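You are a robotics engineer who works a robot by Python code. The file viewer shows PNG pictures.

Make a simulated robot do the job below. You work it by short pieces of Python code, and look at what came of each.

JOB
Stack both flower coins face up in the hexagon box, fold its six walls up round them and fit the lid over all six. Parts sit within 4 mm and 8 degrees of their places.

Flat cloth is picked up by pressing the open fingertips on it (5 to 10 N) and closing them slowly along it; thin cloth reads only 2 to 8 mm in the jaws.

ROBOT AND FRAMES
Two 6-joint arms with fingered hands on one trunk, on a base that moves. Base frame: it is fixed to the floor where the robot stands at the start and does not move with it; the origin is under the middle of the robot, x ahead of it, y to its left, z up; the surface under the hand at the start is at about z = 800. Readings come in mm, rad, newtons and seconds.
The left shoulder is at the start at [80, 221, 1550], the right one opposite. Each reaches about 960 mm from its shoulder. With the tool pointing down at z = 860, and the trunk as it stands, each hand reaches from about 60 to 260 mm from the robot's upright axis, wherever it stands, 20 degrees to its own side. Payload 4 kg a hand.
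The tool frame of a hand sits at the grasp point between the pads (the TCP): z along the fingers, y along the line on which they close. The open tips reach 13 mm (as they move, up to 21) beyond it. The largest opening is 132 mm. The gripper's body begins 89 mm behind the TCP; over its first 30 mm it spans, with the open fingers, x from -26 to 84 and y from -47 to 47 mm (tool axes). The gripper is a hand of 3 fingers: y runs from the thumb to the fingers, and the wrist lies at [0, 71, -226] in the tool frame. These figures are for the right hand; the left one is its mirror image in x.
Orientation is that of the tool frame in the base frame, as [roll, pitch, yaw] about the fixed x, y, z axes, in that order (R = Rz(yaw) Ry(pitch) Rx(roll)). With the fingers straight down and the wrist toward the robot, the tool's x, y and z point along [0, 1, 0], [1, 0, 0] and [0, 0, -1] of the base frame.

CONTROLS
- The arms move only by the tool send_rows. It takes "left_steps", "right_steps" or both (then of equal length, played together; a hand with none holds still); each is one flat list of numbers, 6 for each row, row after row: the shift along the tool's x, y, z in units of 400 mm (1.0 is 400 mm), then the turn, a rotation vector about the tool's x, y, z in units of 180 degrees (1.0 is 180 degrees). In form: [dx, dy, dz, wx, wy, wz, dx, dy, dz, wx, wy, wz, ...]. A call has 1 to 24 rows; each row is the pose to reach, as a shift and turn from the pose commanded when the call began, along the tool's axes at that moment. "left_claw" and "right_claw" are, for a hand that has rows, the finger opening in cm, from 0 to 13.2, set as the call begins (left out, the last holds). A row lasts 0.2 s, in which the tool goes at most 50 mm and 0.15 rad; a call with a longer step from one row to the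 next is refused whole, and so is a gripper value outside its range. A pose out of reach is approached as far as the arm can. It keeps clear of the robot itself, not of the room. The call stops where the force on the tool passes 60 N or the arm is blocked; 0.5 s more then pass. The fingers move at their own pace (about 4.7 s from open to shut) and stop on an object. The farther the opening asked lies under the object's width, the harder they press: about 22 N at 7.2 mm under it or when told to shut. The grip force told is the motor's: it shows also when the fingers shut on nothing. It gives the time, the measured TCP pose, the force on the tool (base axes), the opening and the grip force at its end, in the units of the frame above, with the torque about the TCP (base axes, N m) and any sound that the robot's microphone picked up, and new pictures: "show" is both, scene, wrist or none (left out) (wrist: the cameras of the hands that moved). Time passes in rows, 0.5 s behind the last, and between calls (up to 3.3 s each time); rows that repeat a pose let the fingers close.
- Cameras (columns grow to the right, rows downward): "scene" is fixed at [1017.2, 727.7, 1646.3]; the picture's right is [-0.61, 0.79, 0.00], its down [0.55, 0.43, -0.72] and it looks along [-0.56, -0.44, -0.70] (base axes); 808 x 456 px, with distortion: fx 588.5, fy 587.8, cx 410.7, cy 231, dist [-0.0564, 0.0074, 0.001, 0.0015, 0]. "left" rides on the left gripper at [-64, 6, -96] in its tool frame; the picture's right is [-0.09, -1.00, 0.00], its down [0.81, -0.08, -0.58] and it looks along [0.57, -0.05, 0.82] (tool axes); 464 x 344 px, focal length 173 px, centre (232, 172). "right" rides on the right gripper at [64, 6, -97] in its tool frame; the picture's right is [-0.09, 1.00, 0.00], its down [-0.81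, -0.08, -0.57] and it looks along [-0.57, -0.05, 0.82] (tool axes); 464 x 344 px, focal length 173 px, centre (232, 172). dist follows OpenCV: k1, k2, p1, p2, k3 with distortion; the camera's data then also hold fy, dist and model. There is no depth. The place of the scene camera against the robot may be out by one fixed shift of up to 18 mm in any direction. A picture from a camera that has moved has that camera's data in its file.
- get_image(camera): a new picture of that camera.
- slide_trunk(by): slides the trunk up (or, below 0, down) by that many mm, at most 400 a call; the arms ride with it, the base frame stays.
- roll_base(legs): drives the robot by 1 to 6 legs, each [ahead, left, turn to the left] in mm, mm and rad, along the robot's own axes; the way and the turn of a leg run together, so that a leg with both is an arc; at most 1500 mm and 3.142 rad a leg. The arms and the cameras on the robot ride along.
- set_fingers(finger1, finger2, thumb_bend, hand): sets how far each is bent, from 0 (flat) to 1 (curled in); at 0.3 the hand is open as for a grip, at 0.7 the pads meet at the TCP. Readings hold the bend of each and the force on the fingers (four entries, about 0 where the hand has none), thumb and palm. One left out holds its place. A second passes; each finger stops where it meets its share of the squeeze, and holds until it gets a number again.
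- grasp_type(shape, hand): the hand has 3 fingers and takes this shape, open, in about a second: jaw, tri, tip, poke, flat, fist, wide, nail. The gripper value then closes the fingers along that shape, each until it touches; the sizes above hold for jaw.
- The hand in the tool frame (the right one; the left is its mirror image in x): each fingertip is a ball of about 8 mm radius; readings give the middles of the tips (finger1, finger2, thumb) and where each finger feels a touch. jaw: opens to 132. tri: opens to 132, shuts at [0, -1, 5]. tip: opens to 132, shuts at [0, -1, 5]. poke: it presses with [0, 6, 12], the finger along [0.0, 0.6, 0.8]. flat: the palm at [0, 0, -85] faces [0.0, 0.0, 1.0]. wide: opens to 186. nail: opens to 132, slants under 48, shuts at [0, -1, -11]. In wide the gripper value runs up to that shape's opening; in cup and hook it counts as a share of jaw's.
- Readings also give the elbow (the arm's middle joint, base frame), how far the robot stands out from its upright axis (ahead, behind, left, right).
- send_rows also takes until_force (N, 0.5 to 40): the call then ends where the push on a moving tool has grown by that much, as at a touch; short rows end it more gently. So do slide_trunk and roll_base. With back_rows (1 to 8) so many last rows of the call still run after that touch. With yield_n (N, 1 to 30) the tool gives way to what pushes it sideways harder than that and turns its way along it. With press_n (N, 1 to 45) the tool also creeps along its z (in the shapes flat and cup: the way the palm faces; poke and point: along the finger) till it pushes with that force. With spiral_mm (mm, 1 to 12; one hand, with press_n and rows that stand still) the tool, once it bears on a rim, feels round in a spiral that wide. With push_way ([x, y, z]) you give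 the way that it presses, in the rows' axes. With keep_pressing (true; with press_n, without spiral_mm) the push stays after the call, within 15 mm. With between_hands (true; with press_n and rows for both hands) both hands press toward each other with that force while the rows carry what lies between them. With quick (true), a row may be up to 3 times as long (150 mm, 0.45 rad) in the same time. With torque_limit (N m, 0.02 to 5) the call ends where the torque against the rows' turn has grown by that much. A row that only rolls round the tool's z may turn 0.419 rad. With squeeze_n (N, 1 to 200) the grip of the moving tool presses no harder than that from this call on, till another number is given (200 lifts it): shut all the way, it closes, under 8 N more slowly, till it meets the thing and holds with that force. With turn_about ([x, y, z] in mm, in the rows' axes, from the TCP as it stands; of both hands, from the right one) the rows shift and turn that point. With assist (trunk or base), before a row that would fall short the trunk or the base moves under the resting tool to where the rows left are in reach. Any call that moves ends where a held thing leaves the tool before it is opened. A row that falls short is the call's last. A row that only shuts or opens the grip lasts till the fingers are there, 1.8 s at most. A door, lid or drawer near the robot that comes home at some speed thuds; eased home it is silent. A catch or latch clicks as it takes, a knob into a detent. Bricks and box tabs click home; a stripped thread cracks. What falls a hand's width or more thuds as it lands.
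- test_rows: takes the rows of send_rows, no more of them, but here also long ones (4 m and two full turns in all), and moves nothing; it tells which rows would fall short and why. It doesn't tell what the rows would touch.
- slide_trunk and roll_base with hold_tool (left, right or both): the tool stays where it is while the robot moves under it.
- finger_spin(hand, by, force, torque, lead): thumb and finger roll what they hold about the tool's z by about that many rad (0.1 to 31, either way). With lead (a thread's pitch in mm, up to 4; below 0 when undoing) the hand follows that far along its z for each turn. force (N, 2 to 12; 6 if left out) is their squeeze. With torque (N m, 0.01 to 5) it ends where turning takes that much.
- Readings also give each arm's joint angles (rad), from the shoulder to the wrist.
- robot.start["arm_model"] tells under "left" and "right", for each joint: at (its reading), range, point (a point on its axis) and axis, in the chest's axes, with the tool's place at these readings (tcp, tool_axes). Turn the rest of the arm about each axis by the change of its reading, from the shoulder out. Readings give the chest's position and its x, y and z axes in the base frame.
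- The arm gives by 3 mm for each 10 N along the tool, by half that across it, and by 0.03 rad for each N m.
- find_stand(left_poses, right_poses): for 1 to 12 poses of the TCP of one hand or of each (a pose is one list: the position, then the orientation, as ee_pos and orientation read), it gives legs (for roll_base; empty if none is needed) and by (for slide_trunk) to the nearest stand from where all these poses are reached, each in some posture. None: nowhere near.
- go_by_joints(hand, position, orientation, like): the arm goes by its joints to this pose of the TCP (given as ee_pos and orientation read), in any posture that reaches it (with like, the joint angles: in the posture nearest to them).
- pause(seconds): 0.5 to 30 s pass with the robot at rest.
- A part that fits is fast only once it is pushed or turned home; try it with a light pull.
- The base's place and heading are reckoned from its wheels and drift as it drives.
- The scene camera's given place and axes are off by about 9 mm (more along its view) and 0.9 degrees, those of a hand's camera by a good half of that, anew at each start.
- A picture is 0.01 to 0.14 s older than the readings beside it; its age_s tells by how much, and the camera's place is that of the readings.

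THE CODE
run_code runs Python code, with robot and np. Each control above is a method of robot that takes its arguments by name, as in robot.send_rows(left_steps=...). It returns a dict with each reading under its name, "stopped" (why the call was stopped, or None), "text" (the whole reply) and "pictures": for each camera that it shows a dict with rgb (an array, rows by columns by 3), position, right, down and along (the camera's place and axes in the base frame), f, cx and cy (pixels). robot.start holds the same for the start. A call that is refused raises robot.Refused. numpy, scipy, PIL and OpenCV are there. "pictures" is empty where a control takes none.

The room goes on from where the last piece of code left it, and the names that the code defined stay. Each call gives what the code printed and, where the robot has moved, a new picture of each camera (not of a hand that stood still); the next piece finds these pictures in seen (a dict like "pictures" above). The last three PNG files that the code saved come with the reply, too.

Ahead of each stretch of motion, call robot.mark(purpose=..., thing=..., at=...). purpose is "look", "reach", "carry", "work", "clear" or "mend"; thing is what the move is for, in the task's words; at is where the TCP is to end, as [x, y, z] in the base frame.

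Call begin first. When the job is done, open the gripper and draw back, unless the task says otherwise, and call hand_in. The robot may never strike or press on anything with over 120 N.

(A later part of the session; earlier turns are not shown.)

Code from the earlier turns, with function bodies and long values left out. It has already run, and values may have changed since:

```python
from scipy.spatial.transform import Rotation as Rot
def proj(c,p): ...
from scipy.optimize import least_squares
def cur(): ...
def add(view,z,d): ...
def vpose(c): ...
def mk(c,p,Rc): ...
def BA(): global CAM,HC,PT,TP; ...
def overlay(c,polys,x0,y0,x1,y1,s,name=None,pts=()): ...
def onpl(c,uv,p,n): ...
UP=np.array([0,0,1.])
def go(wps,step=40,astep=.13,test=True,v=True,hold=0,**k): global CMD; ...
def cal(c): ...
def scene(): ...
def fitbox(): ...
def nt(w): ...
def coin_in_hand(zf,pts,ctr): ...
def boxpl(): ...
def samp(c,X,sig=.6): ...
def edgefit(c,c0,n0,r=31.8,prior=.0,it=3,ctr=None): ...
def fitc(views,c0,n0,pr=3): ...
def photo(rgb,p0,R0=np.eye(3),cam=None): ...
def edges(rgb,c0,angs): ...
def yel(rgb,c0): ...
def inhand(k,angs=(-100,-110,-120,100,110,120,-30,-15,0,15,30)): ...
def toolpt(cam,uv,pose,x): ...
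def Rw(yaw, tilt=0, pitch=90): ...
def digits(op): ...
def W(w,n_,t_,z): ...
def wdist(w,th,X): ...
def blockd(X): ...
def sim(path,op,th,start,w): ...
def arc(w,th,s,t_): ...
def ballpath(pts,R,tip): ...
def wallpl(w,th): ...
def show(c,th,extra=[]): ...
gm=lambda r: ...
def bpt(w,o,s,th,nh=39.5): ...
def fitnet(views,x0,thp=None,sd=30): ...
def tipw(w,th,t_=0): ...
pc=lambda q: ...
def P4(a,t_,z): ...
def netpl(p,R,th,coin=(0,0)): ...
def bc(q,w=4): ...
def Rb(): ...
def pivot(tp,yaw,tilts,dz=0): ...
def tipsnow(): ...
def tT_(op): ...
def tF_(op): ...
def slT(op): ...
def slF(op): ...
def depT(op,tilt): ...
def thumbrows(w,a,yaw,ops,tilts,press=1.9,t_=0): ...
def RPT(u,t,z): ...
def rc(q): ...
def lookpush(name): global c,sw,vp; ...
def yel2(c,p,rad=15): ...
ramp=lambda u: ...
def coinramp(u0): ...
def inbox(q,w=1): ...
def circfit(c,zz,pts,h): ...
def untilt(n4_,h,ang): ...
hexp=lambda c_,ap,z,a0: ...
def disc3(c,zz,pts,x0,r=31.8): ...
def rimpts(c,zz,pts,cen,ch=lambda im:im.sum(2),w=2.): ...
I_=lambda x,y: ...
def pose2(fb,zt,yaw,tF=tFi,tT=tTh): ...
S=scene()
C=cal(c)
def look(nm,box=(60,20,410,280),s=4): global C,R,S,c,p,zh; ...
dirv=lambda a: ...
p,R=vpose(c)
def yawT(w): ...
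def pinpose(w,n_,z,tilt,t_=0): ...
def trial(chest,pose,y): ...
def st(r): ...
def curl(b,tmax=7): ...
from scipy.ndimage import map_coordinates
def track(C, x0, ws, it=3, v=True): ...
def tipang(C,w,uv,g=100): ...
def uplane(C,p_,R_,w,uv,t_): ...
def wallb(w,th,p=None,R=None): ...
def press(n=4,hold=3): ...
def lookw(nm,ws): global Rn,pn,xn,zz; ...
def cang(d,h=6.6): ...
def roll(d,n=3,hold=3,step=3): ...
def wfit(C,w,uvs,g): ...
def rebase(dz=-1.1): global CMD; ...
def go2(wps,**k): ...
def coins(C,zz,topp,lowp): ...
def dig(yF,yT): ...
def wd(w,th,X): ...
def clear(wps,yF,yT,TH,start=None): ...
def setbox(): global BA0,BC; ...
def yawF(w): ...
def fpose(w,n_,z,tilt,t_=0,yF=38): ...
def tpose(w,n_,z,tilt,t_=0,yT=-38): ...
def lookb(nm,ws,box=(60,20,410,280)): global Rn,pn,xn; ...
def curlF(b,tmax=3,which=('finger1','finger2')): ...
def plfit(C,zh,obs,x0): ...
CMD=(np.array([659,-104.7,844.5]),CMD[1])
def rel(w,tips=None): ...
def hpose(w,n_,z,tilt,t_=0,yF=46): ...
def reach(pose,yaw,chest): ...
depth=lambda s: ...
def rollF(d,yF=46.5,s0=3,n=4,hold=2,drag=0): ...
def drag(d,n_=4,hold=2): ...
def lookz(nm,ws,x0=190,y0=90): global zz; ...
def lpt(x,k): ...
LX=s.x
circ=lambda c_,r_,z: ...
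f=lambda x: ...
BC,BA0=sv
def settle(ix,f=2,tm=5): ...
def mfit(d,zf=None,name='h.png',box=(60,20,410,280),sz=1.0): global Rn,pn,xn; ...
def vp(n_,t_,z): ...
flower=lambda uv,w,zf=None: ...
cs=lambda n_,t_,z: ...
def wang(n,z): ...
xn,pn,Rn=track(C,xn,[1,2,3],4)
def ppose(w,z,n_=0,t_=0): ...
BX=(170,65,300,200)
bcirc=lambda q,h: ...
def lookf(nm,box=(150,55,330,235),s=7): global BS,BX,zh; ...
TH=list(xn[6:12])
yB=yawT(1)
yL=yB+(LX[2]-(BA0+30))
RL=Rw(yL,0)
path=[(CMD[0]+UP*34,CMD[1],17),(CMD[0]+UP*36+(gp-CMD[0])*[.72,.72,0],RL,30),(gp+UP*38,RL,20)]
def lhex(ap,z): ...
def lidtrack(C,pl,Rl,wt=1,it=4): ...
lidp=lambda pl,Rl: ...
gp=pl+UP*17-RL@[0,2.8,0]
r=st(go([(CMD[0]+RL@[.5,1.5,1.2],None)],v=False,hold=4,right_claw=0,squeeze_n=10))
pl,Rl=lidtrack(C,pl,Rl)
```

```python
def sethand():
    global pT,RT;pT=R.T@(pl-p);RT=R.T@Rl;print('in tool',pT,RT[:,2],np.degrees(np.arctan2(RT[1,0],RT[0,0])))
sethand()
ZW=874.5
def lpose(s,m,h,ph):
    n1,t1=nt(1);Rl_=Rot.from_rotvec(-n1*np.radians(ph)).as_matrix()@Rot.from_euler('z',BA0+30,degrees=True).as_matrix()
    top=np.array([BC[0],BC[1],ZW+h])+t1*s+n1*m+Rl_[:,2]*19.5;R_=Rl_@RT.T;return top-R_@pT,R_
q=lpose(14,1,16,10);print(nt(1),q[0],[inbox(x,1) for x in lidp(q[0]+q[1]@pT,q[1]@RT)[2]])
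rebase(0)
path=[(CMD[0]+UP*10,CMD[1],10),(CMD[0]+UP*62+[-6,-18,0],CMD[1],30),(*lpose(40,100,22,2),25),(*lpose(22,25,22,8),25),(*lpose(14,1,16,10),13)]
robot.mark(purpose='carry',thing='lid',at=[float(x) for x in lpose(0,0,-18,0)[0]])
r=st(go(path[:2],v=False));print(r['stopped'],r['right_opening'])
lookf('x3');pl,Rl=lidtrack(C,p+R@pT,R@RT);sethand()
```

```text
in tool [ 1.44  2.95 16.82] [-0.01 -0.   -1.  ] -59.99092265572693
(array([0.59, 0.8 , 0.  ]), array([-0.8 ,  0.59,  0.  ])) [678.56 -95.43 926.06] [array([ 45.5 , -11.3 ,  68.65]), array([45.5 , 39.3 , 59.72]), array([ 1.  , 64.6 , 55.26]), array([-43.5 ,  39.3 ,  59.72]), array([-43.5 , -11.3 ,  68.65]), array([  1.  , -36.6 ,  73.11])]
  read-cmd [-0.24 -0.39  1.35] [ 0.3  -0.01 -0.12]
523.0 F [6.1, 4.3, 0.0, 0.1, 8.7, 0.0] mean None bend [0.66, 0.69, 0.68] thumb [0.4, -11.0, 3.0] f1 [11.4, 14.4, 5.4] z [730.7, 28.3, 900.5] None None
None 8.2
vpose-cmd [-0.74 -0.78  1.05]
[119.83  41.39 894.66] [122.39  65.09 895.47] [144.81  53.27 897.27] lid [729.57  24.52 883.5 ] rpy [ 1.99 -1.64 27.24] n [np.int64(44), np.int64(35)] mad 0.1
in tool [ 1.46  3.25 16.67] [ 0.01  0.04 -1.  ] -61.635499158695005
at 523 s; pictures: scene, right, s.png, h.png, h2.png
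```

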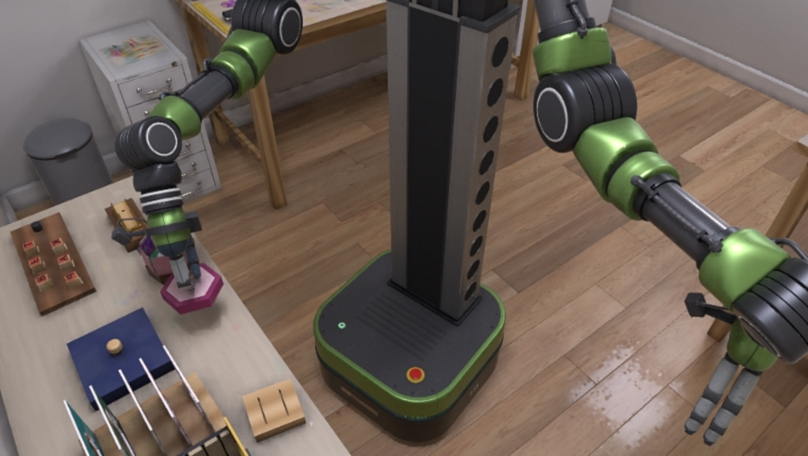

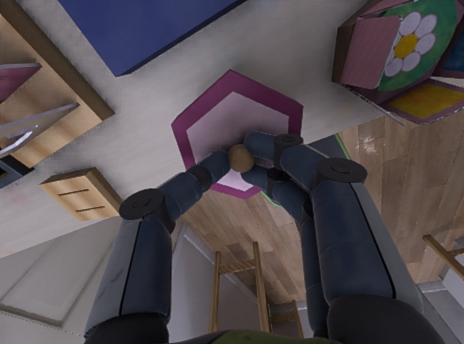

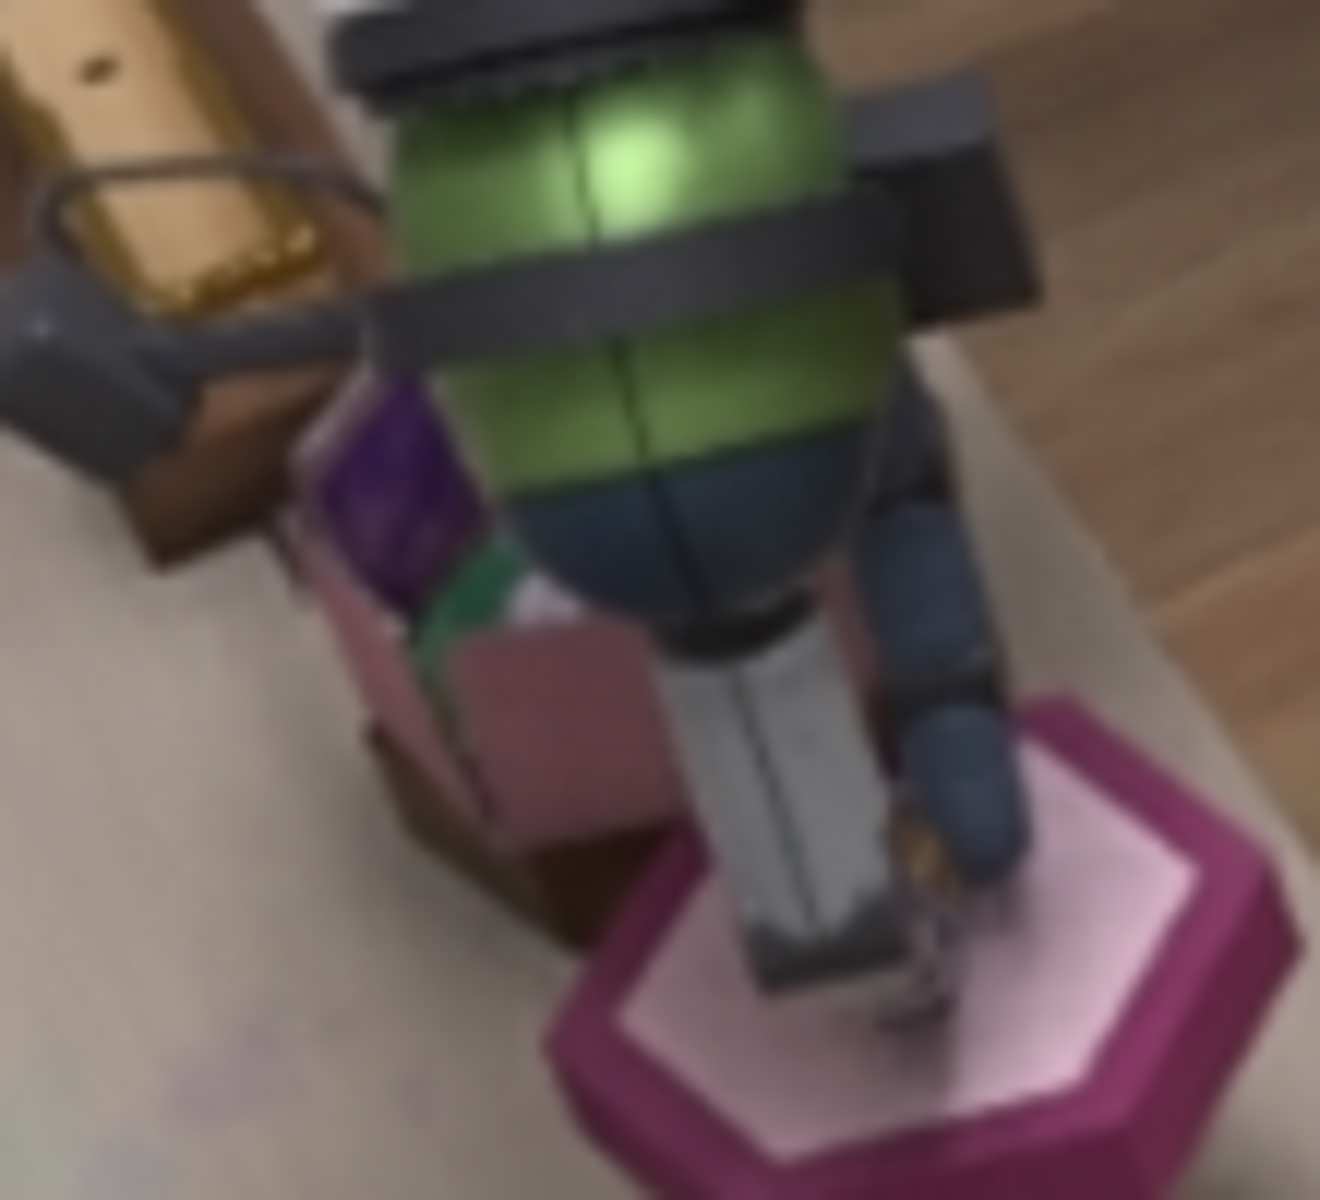

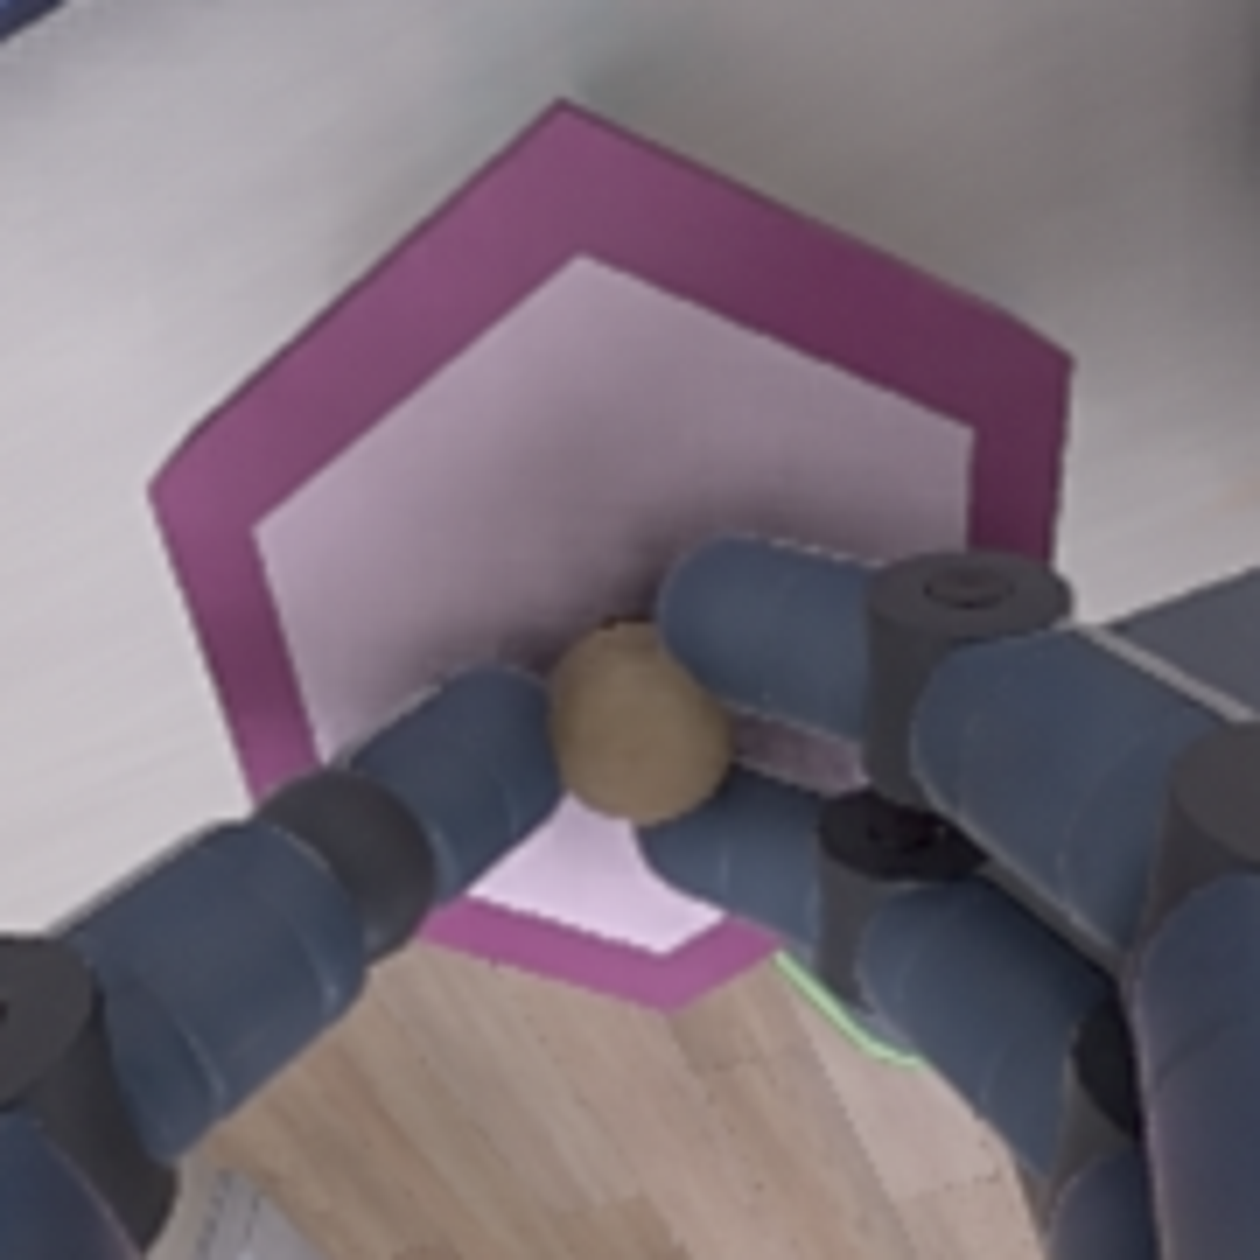

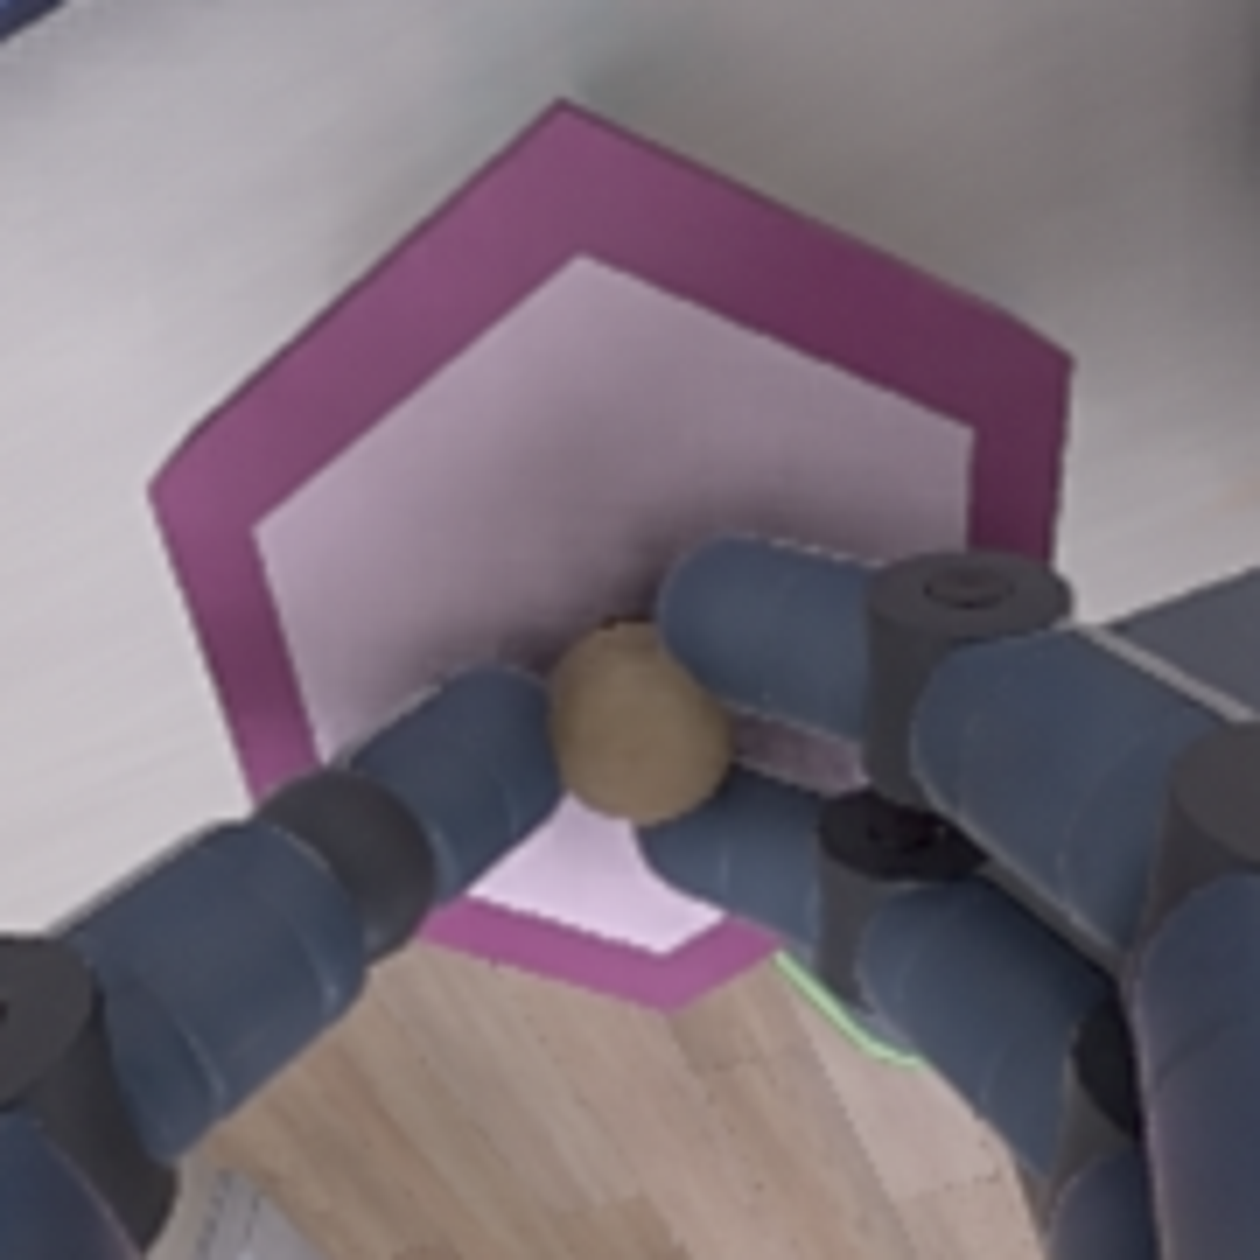

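```python
rebase(0)
path=[(*lpose(40,105,22,2),22),(*lpose(22,25,22,8),28),(*lpose(14,1,16,10),13)]
r=st(go(path,v=False));print(r['stopped'],r['right_opening'])
def lidrel():
    rc=pl-Rl[:,2]*19.5;a=inbox(rc,1);n1,t1=nt(1)
    print('lid s(t1) %.1f m(n1) %.1f h %.1f tilt_t %.1f tilt_n %.1f yaw %.1f'%(a[1],a[0],rc[2]-ZW,np.degrees(np.arcsin(Rl[:,2]@t1)),np.degrees(np.arcsin(Rl[:,2]@n1)),np.degrees(np.arctan2(Rl[1,0],Rl[0,0]))-BA0-30))
def lookl(nm):
    global pl,Rl
    lookf(nm,(150,30,330,210),7);pl,Rl=lidtrack(C,p+R@pT,R@RT,wt=0);sethand();lidrel()
    overlay(C,lidp(pl,Rl)[2:]+[wallb(w,xn[6+w]) for w in range(6)],*BX,BS,'h2.png')
lookl('x4')
```

```text
read-cmd [ 1.11 -3.7   1.09] [ 0.09 -0.03  0.06]
524.8 F [6.0, 4.3, 0.0, 0.1, 8.7, 0.0] mean None bend [0.66, 0.69, 0.68] thumb [0.4, -11.0, 3.0] f1 [11.4, 14.4, 5.4] z [680.1, -98.2, 926.8] None None
None 8.2
vpose-cmd [ 0.88 -3.16  0.75]
[-12.03   7.52 923.72] [ -7.94  30.7  919.89] [ 13.74  17.89 923.27] lid [ 681.09 -103.37  910.45] rpy [-8.59 -4.91 24.02] n [np.int64(45), np.int64(20)] mad 0.08
in tool [ 1.41  3.24 16.67] [ 0.02  0.04 -1.  ] -61.682467932777
lid s(t1) 11.5 m(n1) -1.0 h 16.7 tilt_t 9.9 tilt_n 0.0 yaw 0.4
at 525 s; pictures: scene, right, s.png, h.png, h2.png
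```

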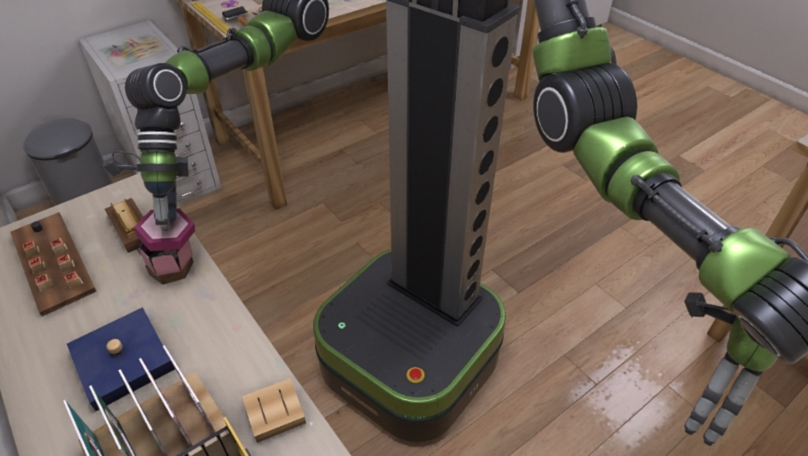

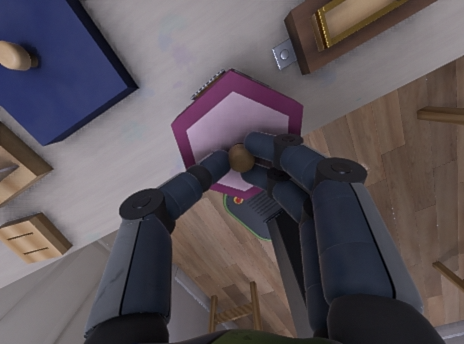

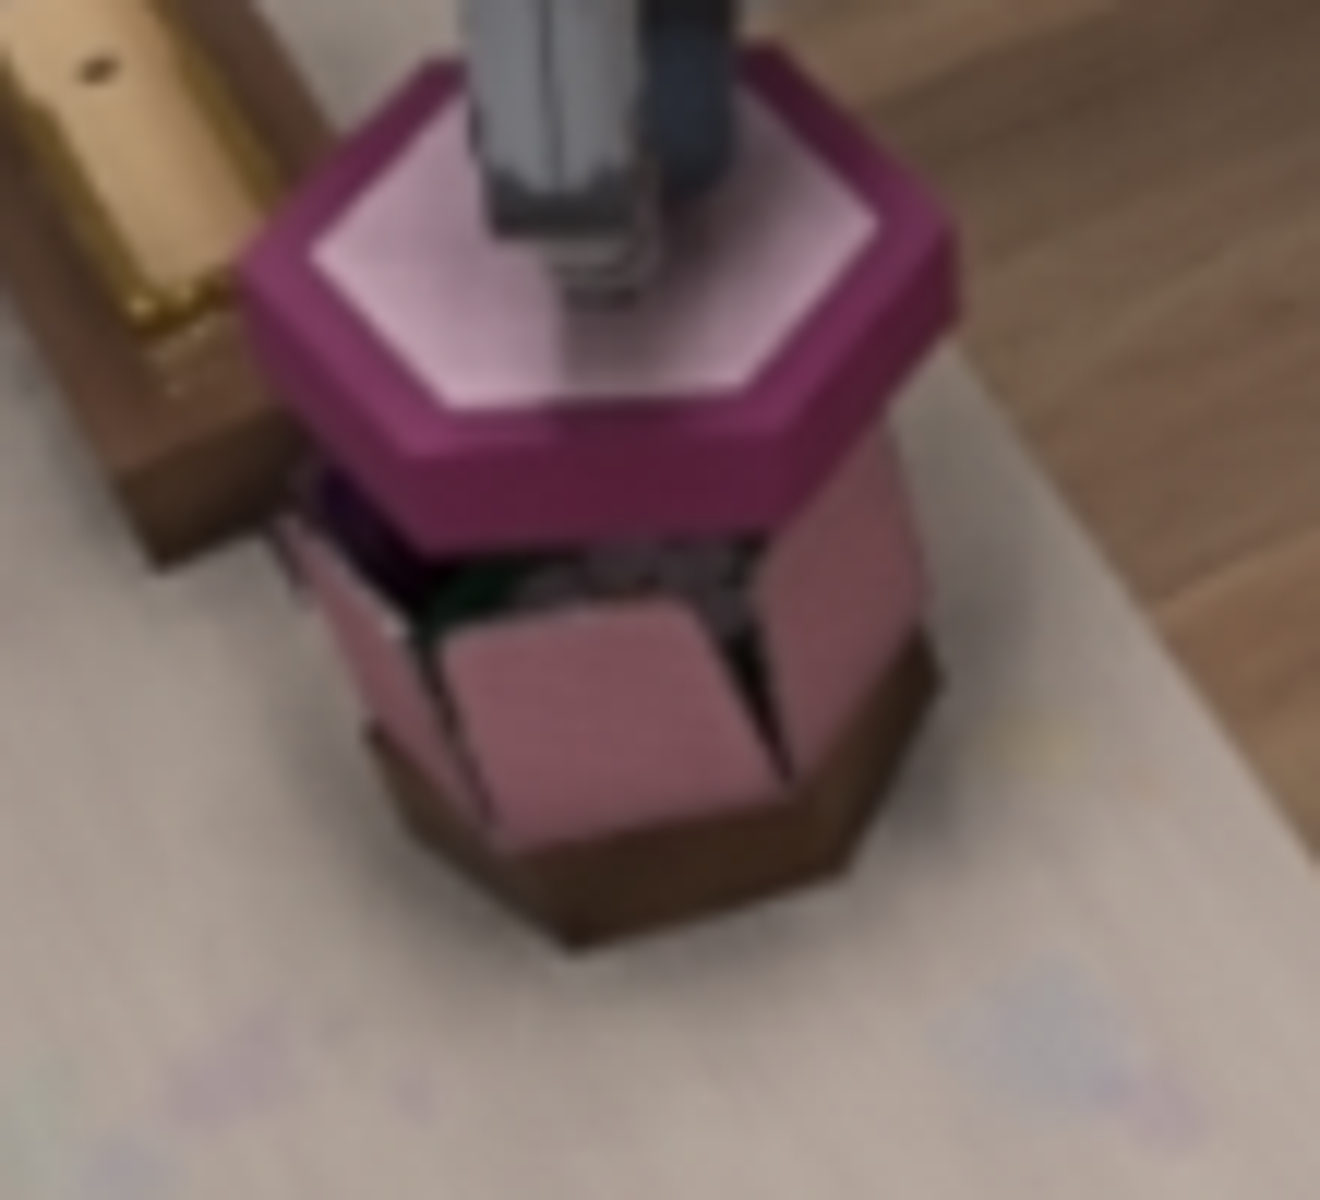

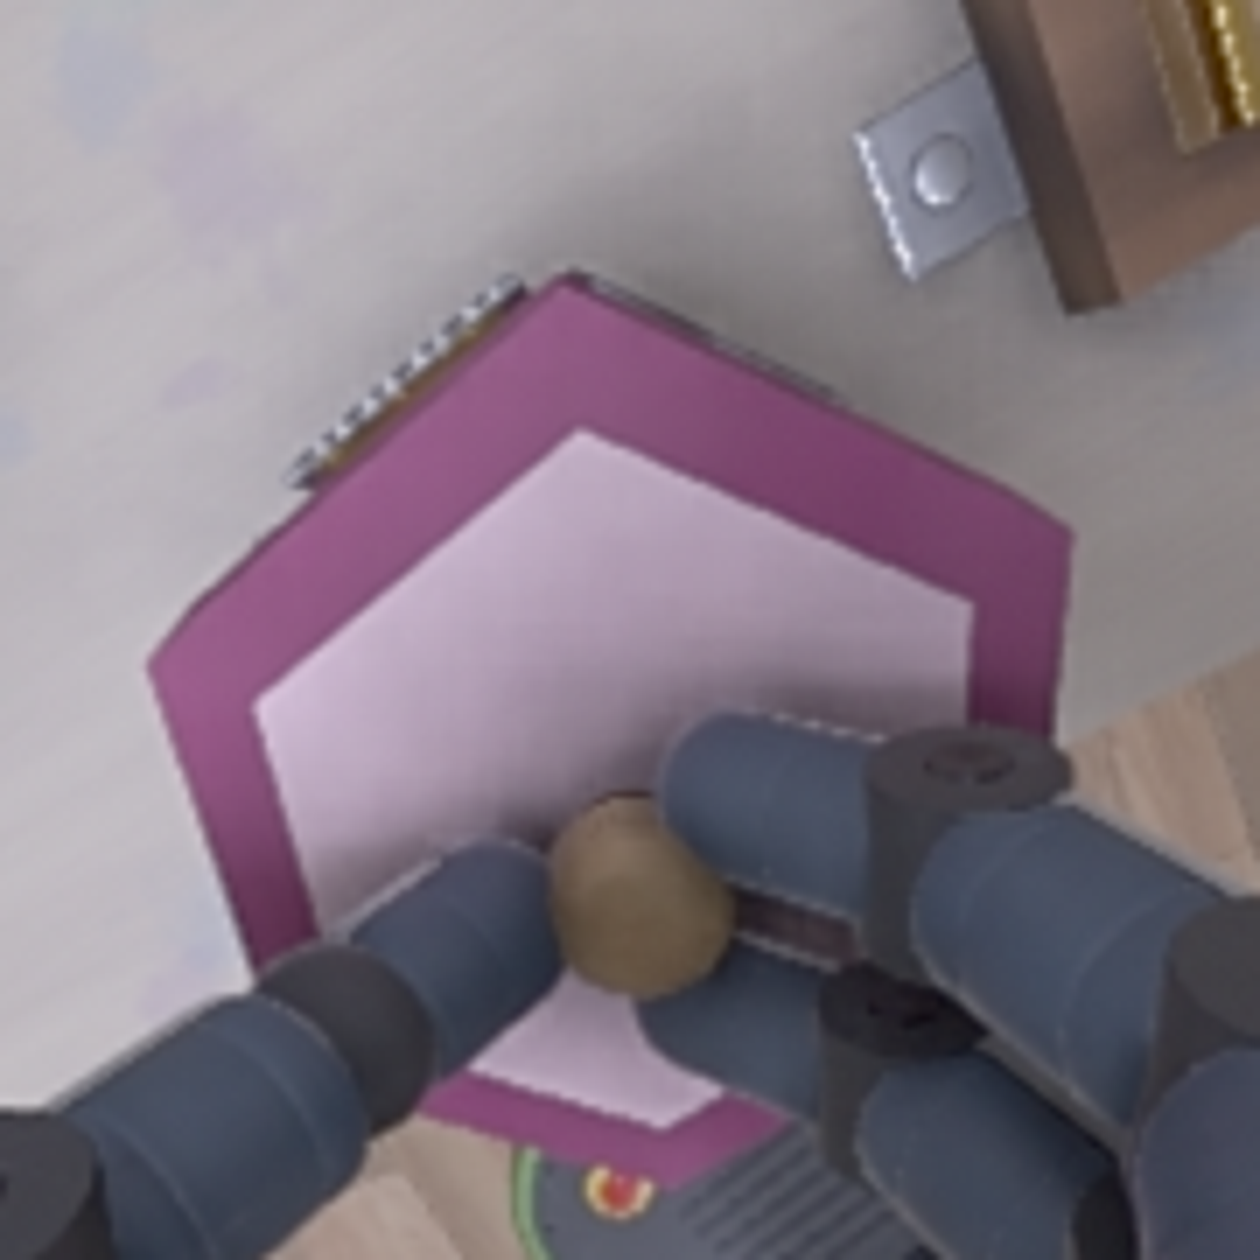

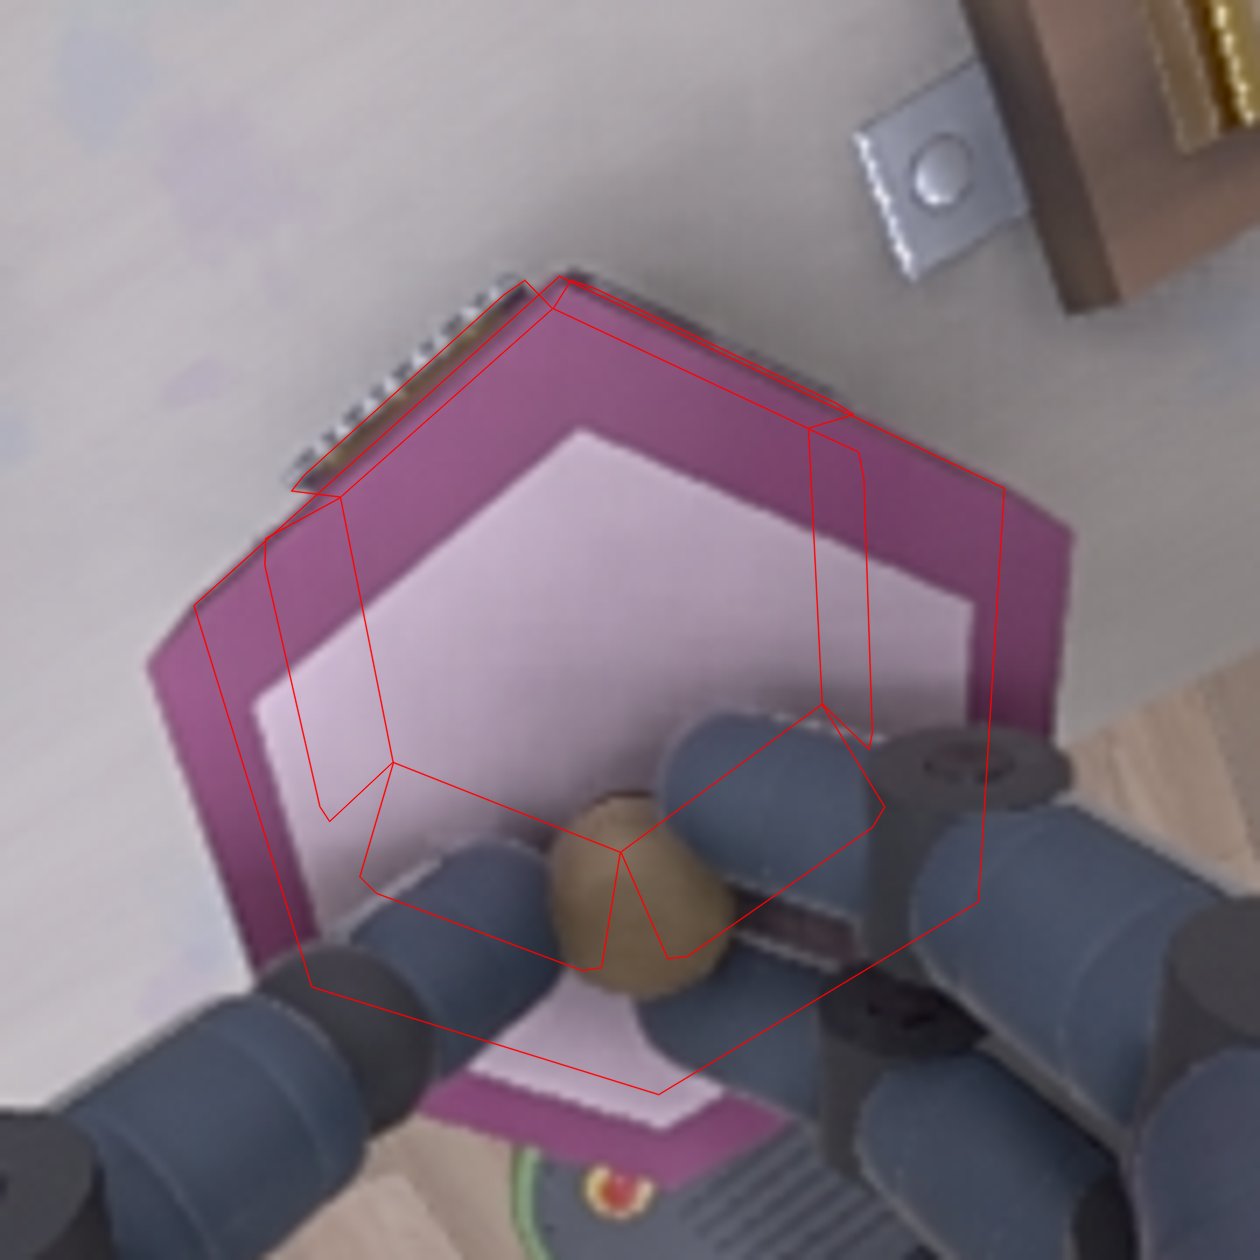

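```python
CMD=((CMD[0]+p)/2,CMD[1])
r=st(go([(*lpose(10,1.2,1,10),4)],v=False,until_force=1.5));print(r['stopped'],r['right_ft_force'])
lookl('x5')
```

```text
read-cmd [ 1.96  0.04 -1.2 ] [0.16 0.1  0.1 ]
526.1 F [6.5, 4.3, 0.1, 0.1, 9.4, 0.0] mean None bend [0.66, 0.69, 0.68] thumb [0.4, -11.0, 3.0] f1 [11.4, 14.4, 5.4] z [684.3, -96.7, 909.5] None None
None [0.4, 0.4, -1.1]
vpose-cmd [ 1.53  0.35 -1.2 ]
[ -8.62   5.05 906.77] [ -4.55  28.23 902.93] [ 17.14  15.44 906.31] lid [ 685.14 -102.09  893.62] rpy [-8.71 -5.02 24.21] n [np.int64(45), np.int64(18)] mad 0.07
in tool [ 1.45  3.21 16.56] [ 0.01  0.04 -1.  ] -61.8150042296242
lid s(t1) 9.0 m(n1) 2.4 h -0.1 tilt_t 10.0 tilt_n -0.1 yaw 0.6
at 526 s; pictures: scene, right, s.png, h.png, h2.png
```

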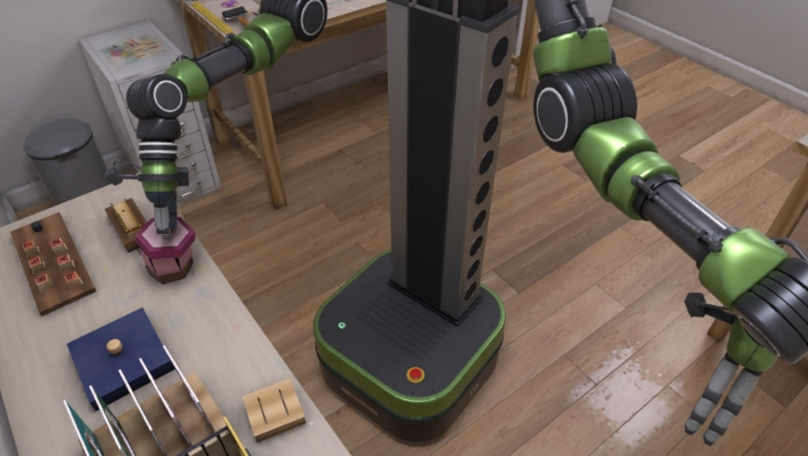

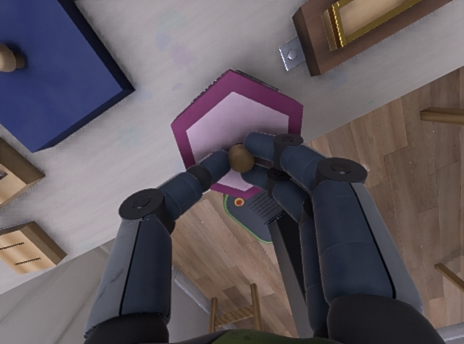

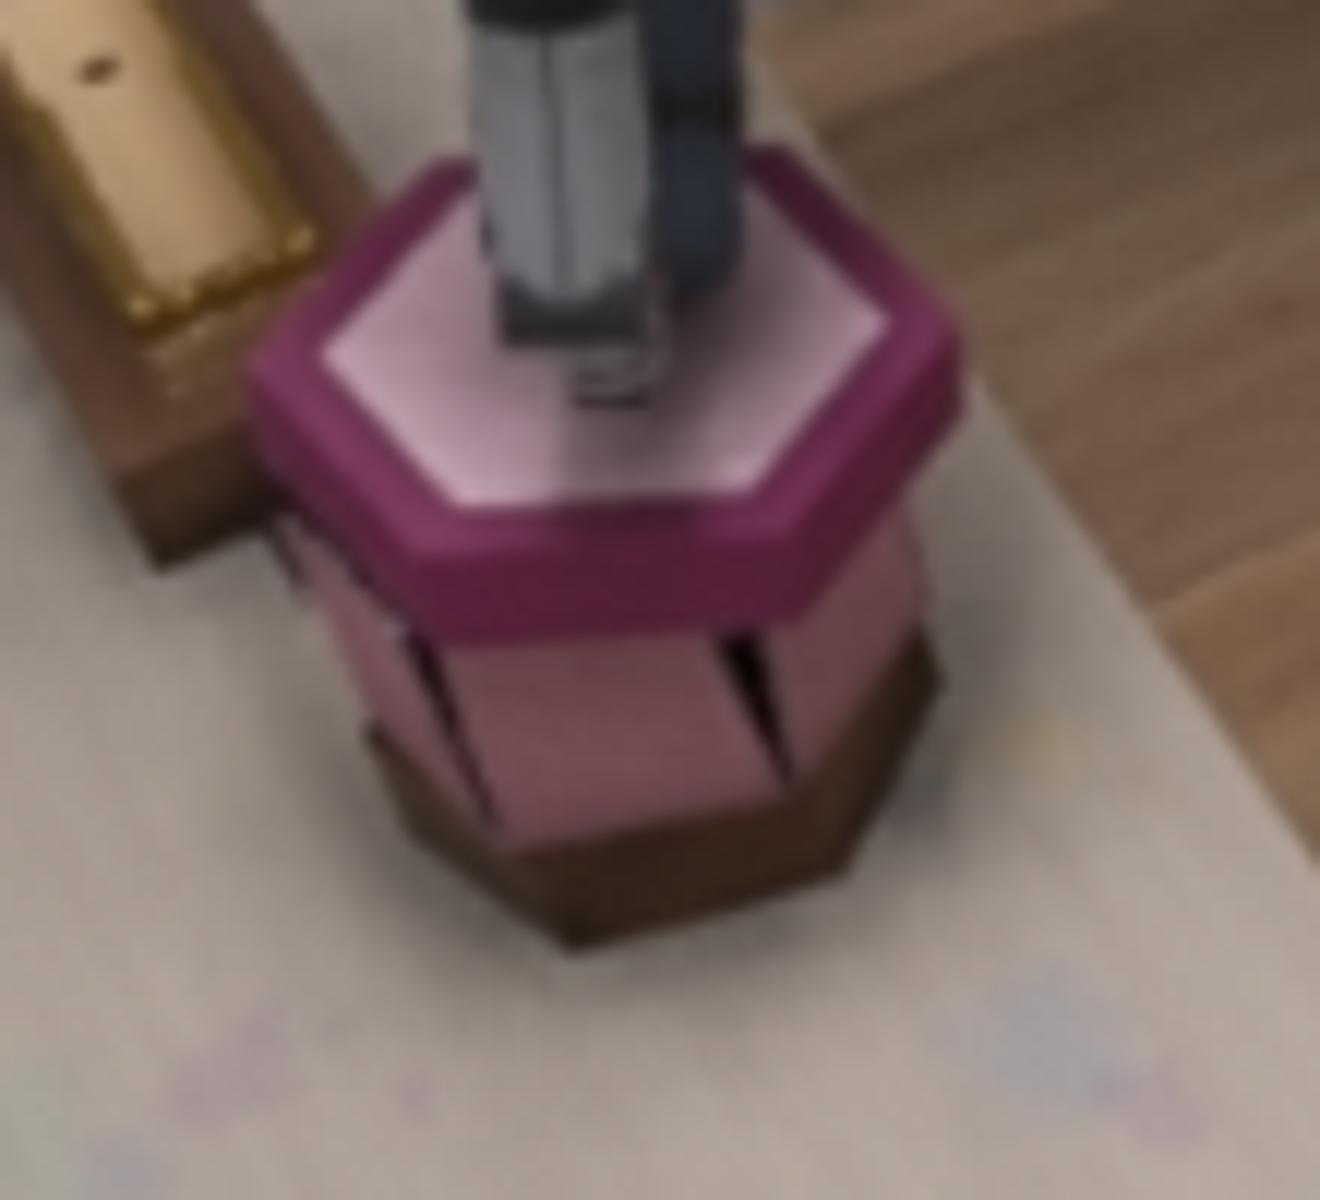

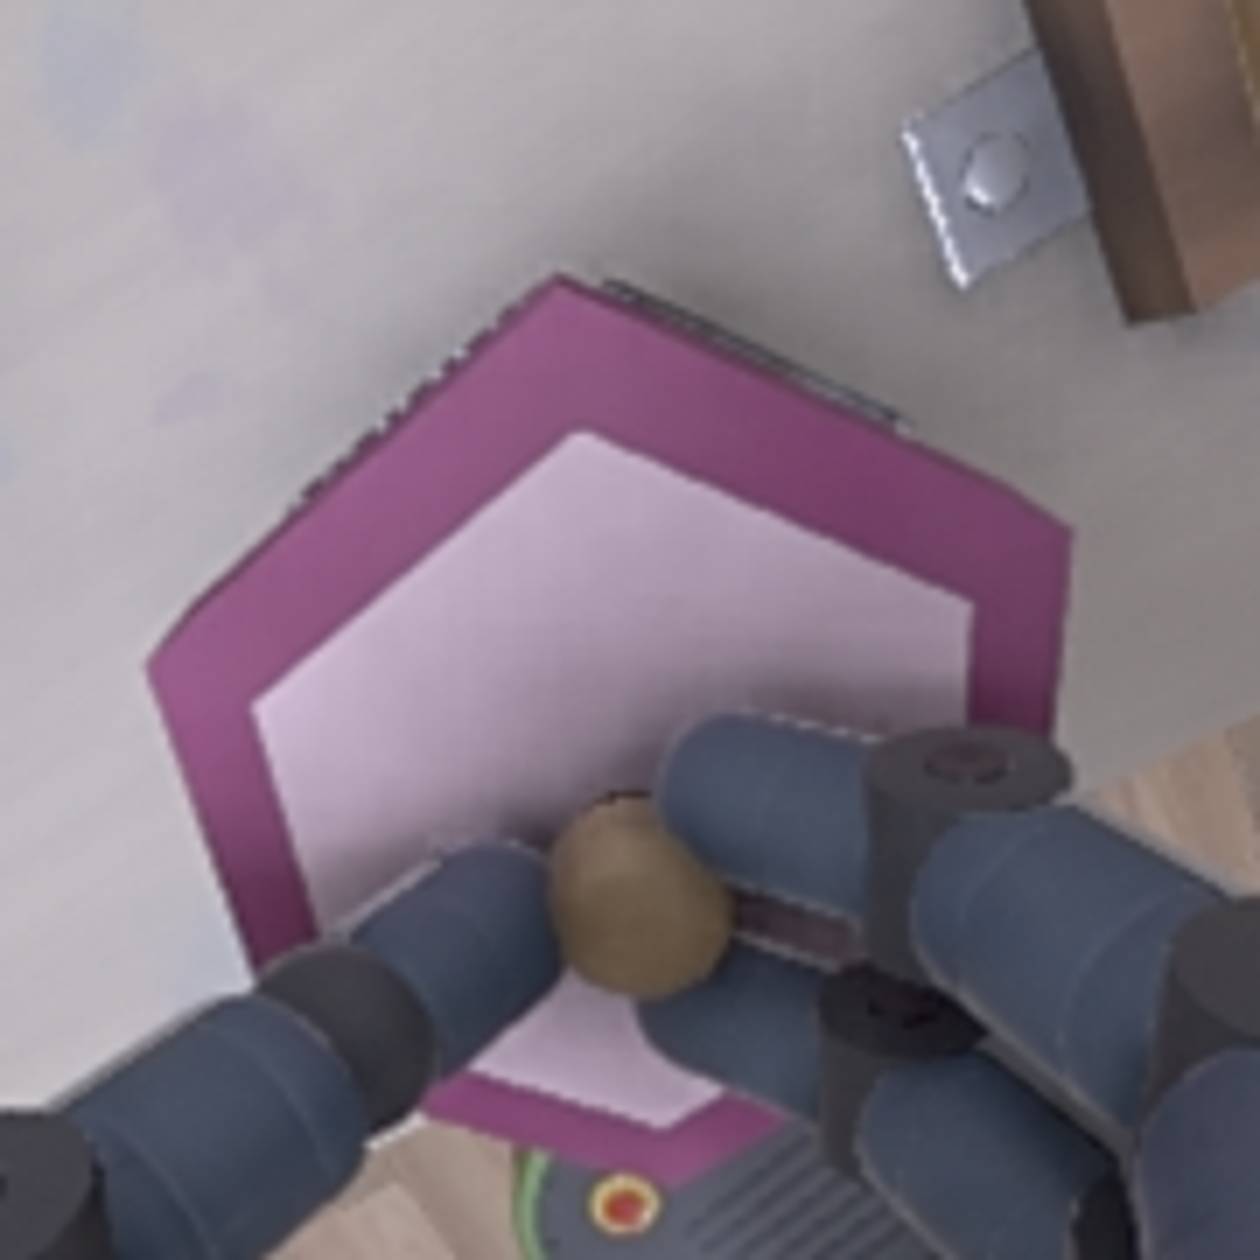

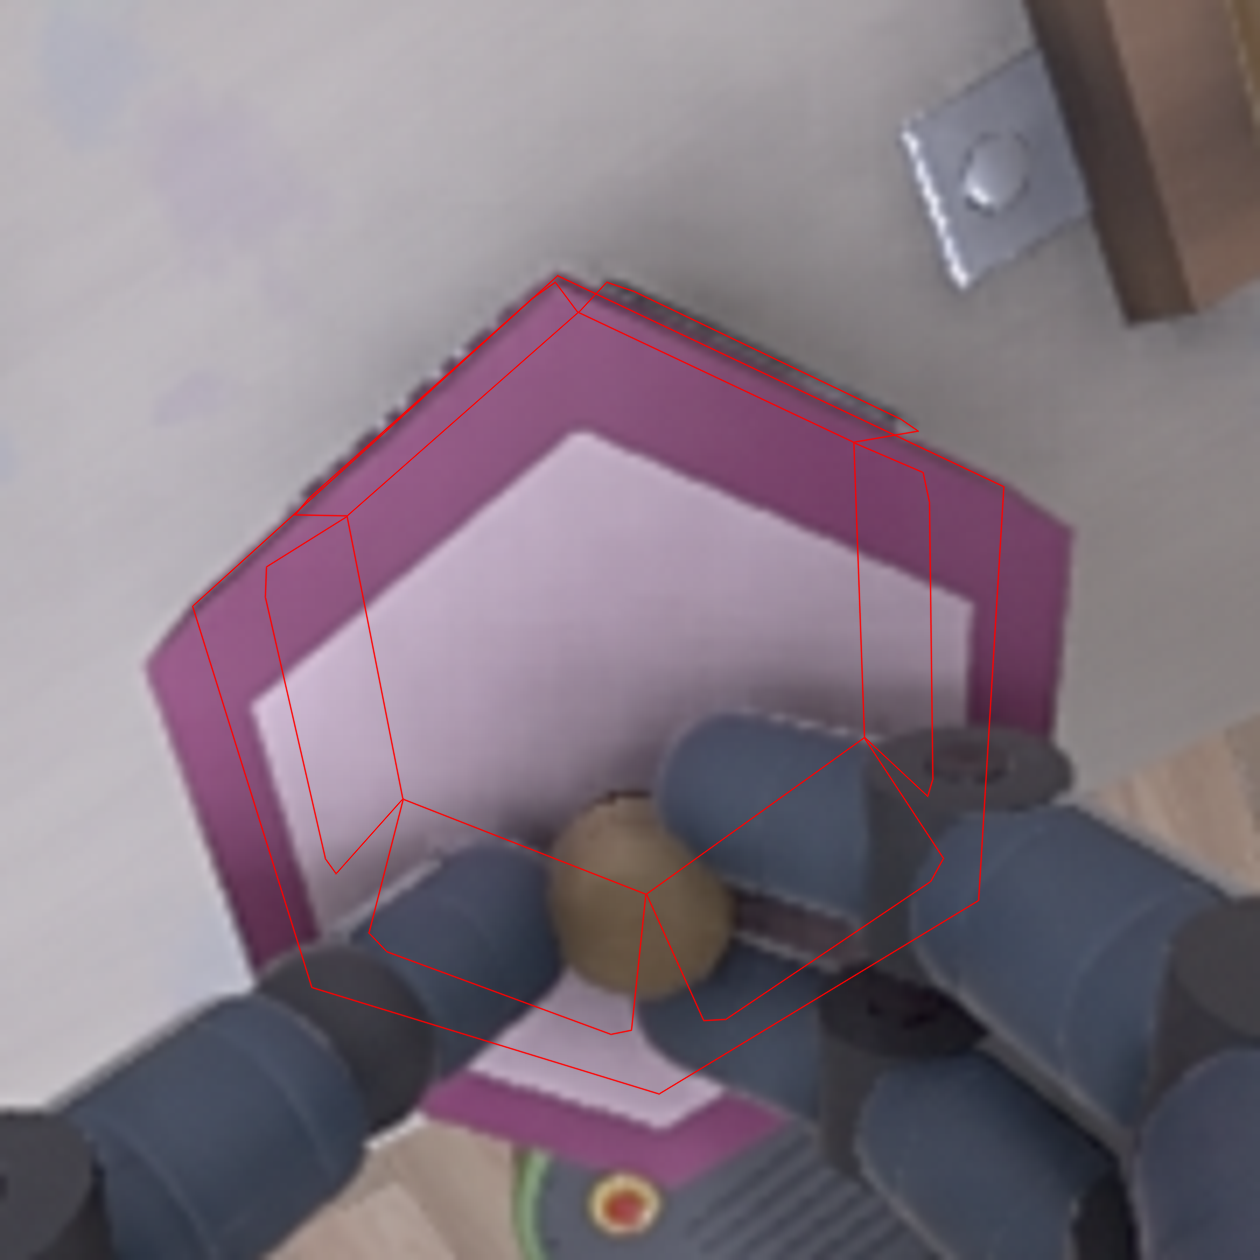

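```python
S5=S['rgb'].copy();CMD=(CMD[0]*.35+p*.65,CMD[1])
r=st(go([(*lpose(-.3,.6,0,9),2.5)],v=False,until_force=1.8));print(r['stopped'],r['right_ft_force'])
lookl('x6')
```

```text
read-cmd [ 1.32 -1.58 -0.03] [ 0.   -0.14  0.29]
527.5 F [6.6, 4.4, 0.0, 0.1, 9.3, 0.0] mean None bend [0.66, 0.69, 0.68] thumb [0.4, -11.0, 3.0] f1 [11.4, 14.4, 5.4] z [692.1, -105.3, 909.7] None None
None [-0.4, -0.4, -0.1]
vpose-cmd [ 1.17 -1.07  0.23]
[-10.58  -6.41 907.03] [ -6.53  16.84 903.56] [ 15.17   4.01 906.75] lid [ 692.94 -110.29  893.97] rpy [-7.65 -4.28 24.24] n [np.int64(45), np.int64(24)] mad 0.09
in tool [ 1.36  3.23 16.57] [ 0.02  0.03 -1.  ] -61.91181489413833
lid s(t1) -1.8 m(n1) 0.4 h 0.2 tilt_t 8.8 tilt_n 0.0 yaw 0.7
at 527 s; pictures: scene, right, s.png, h.png, h2.png
```

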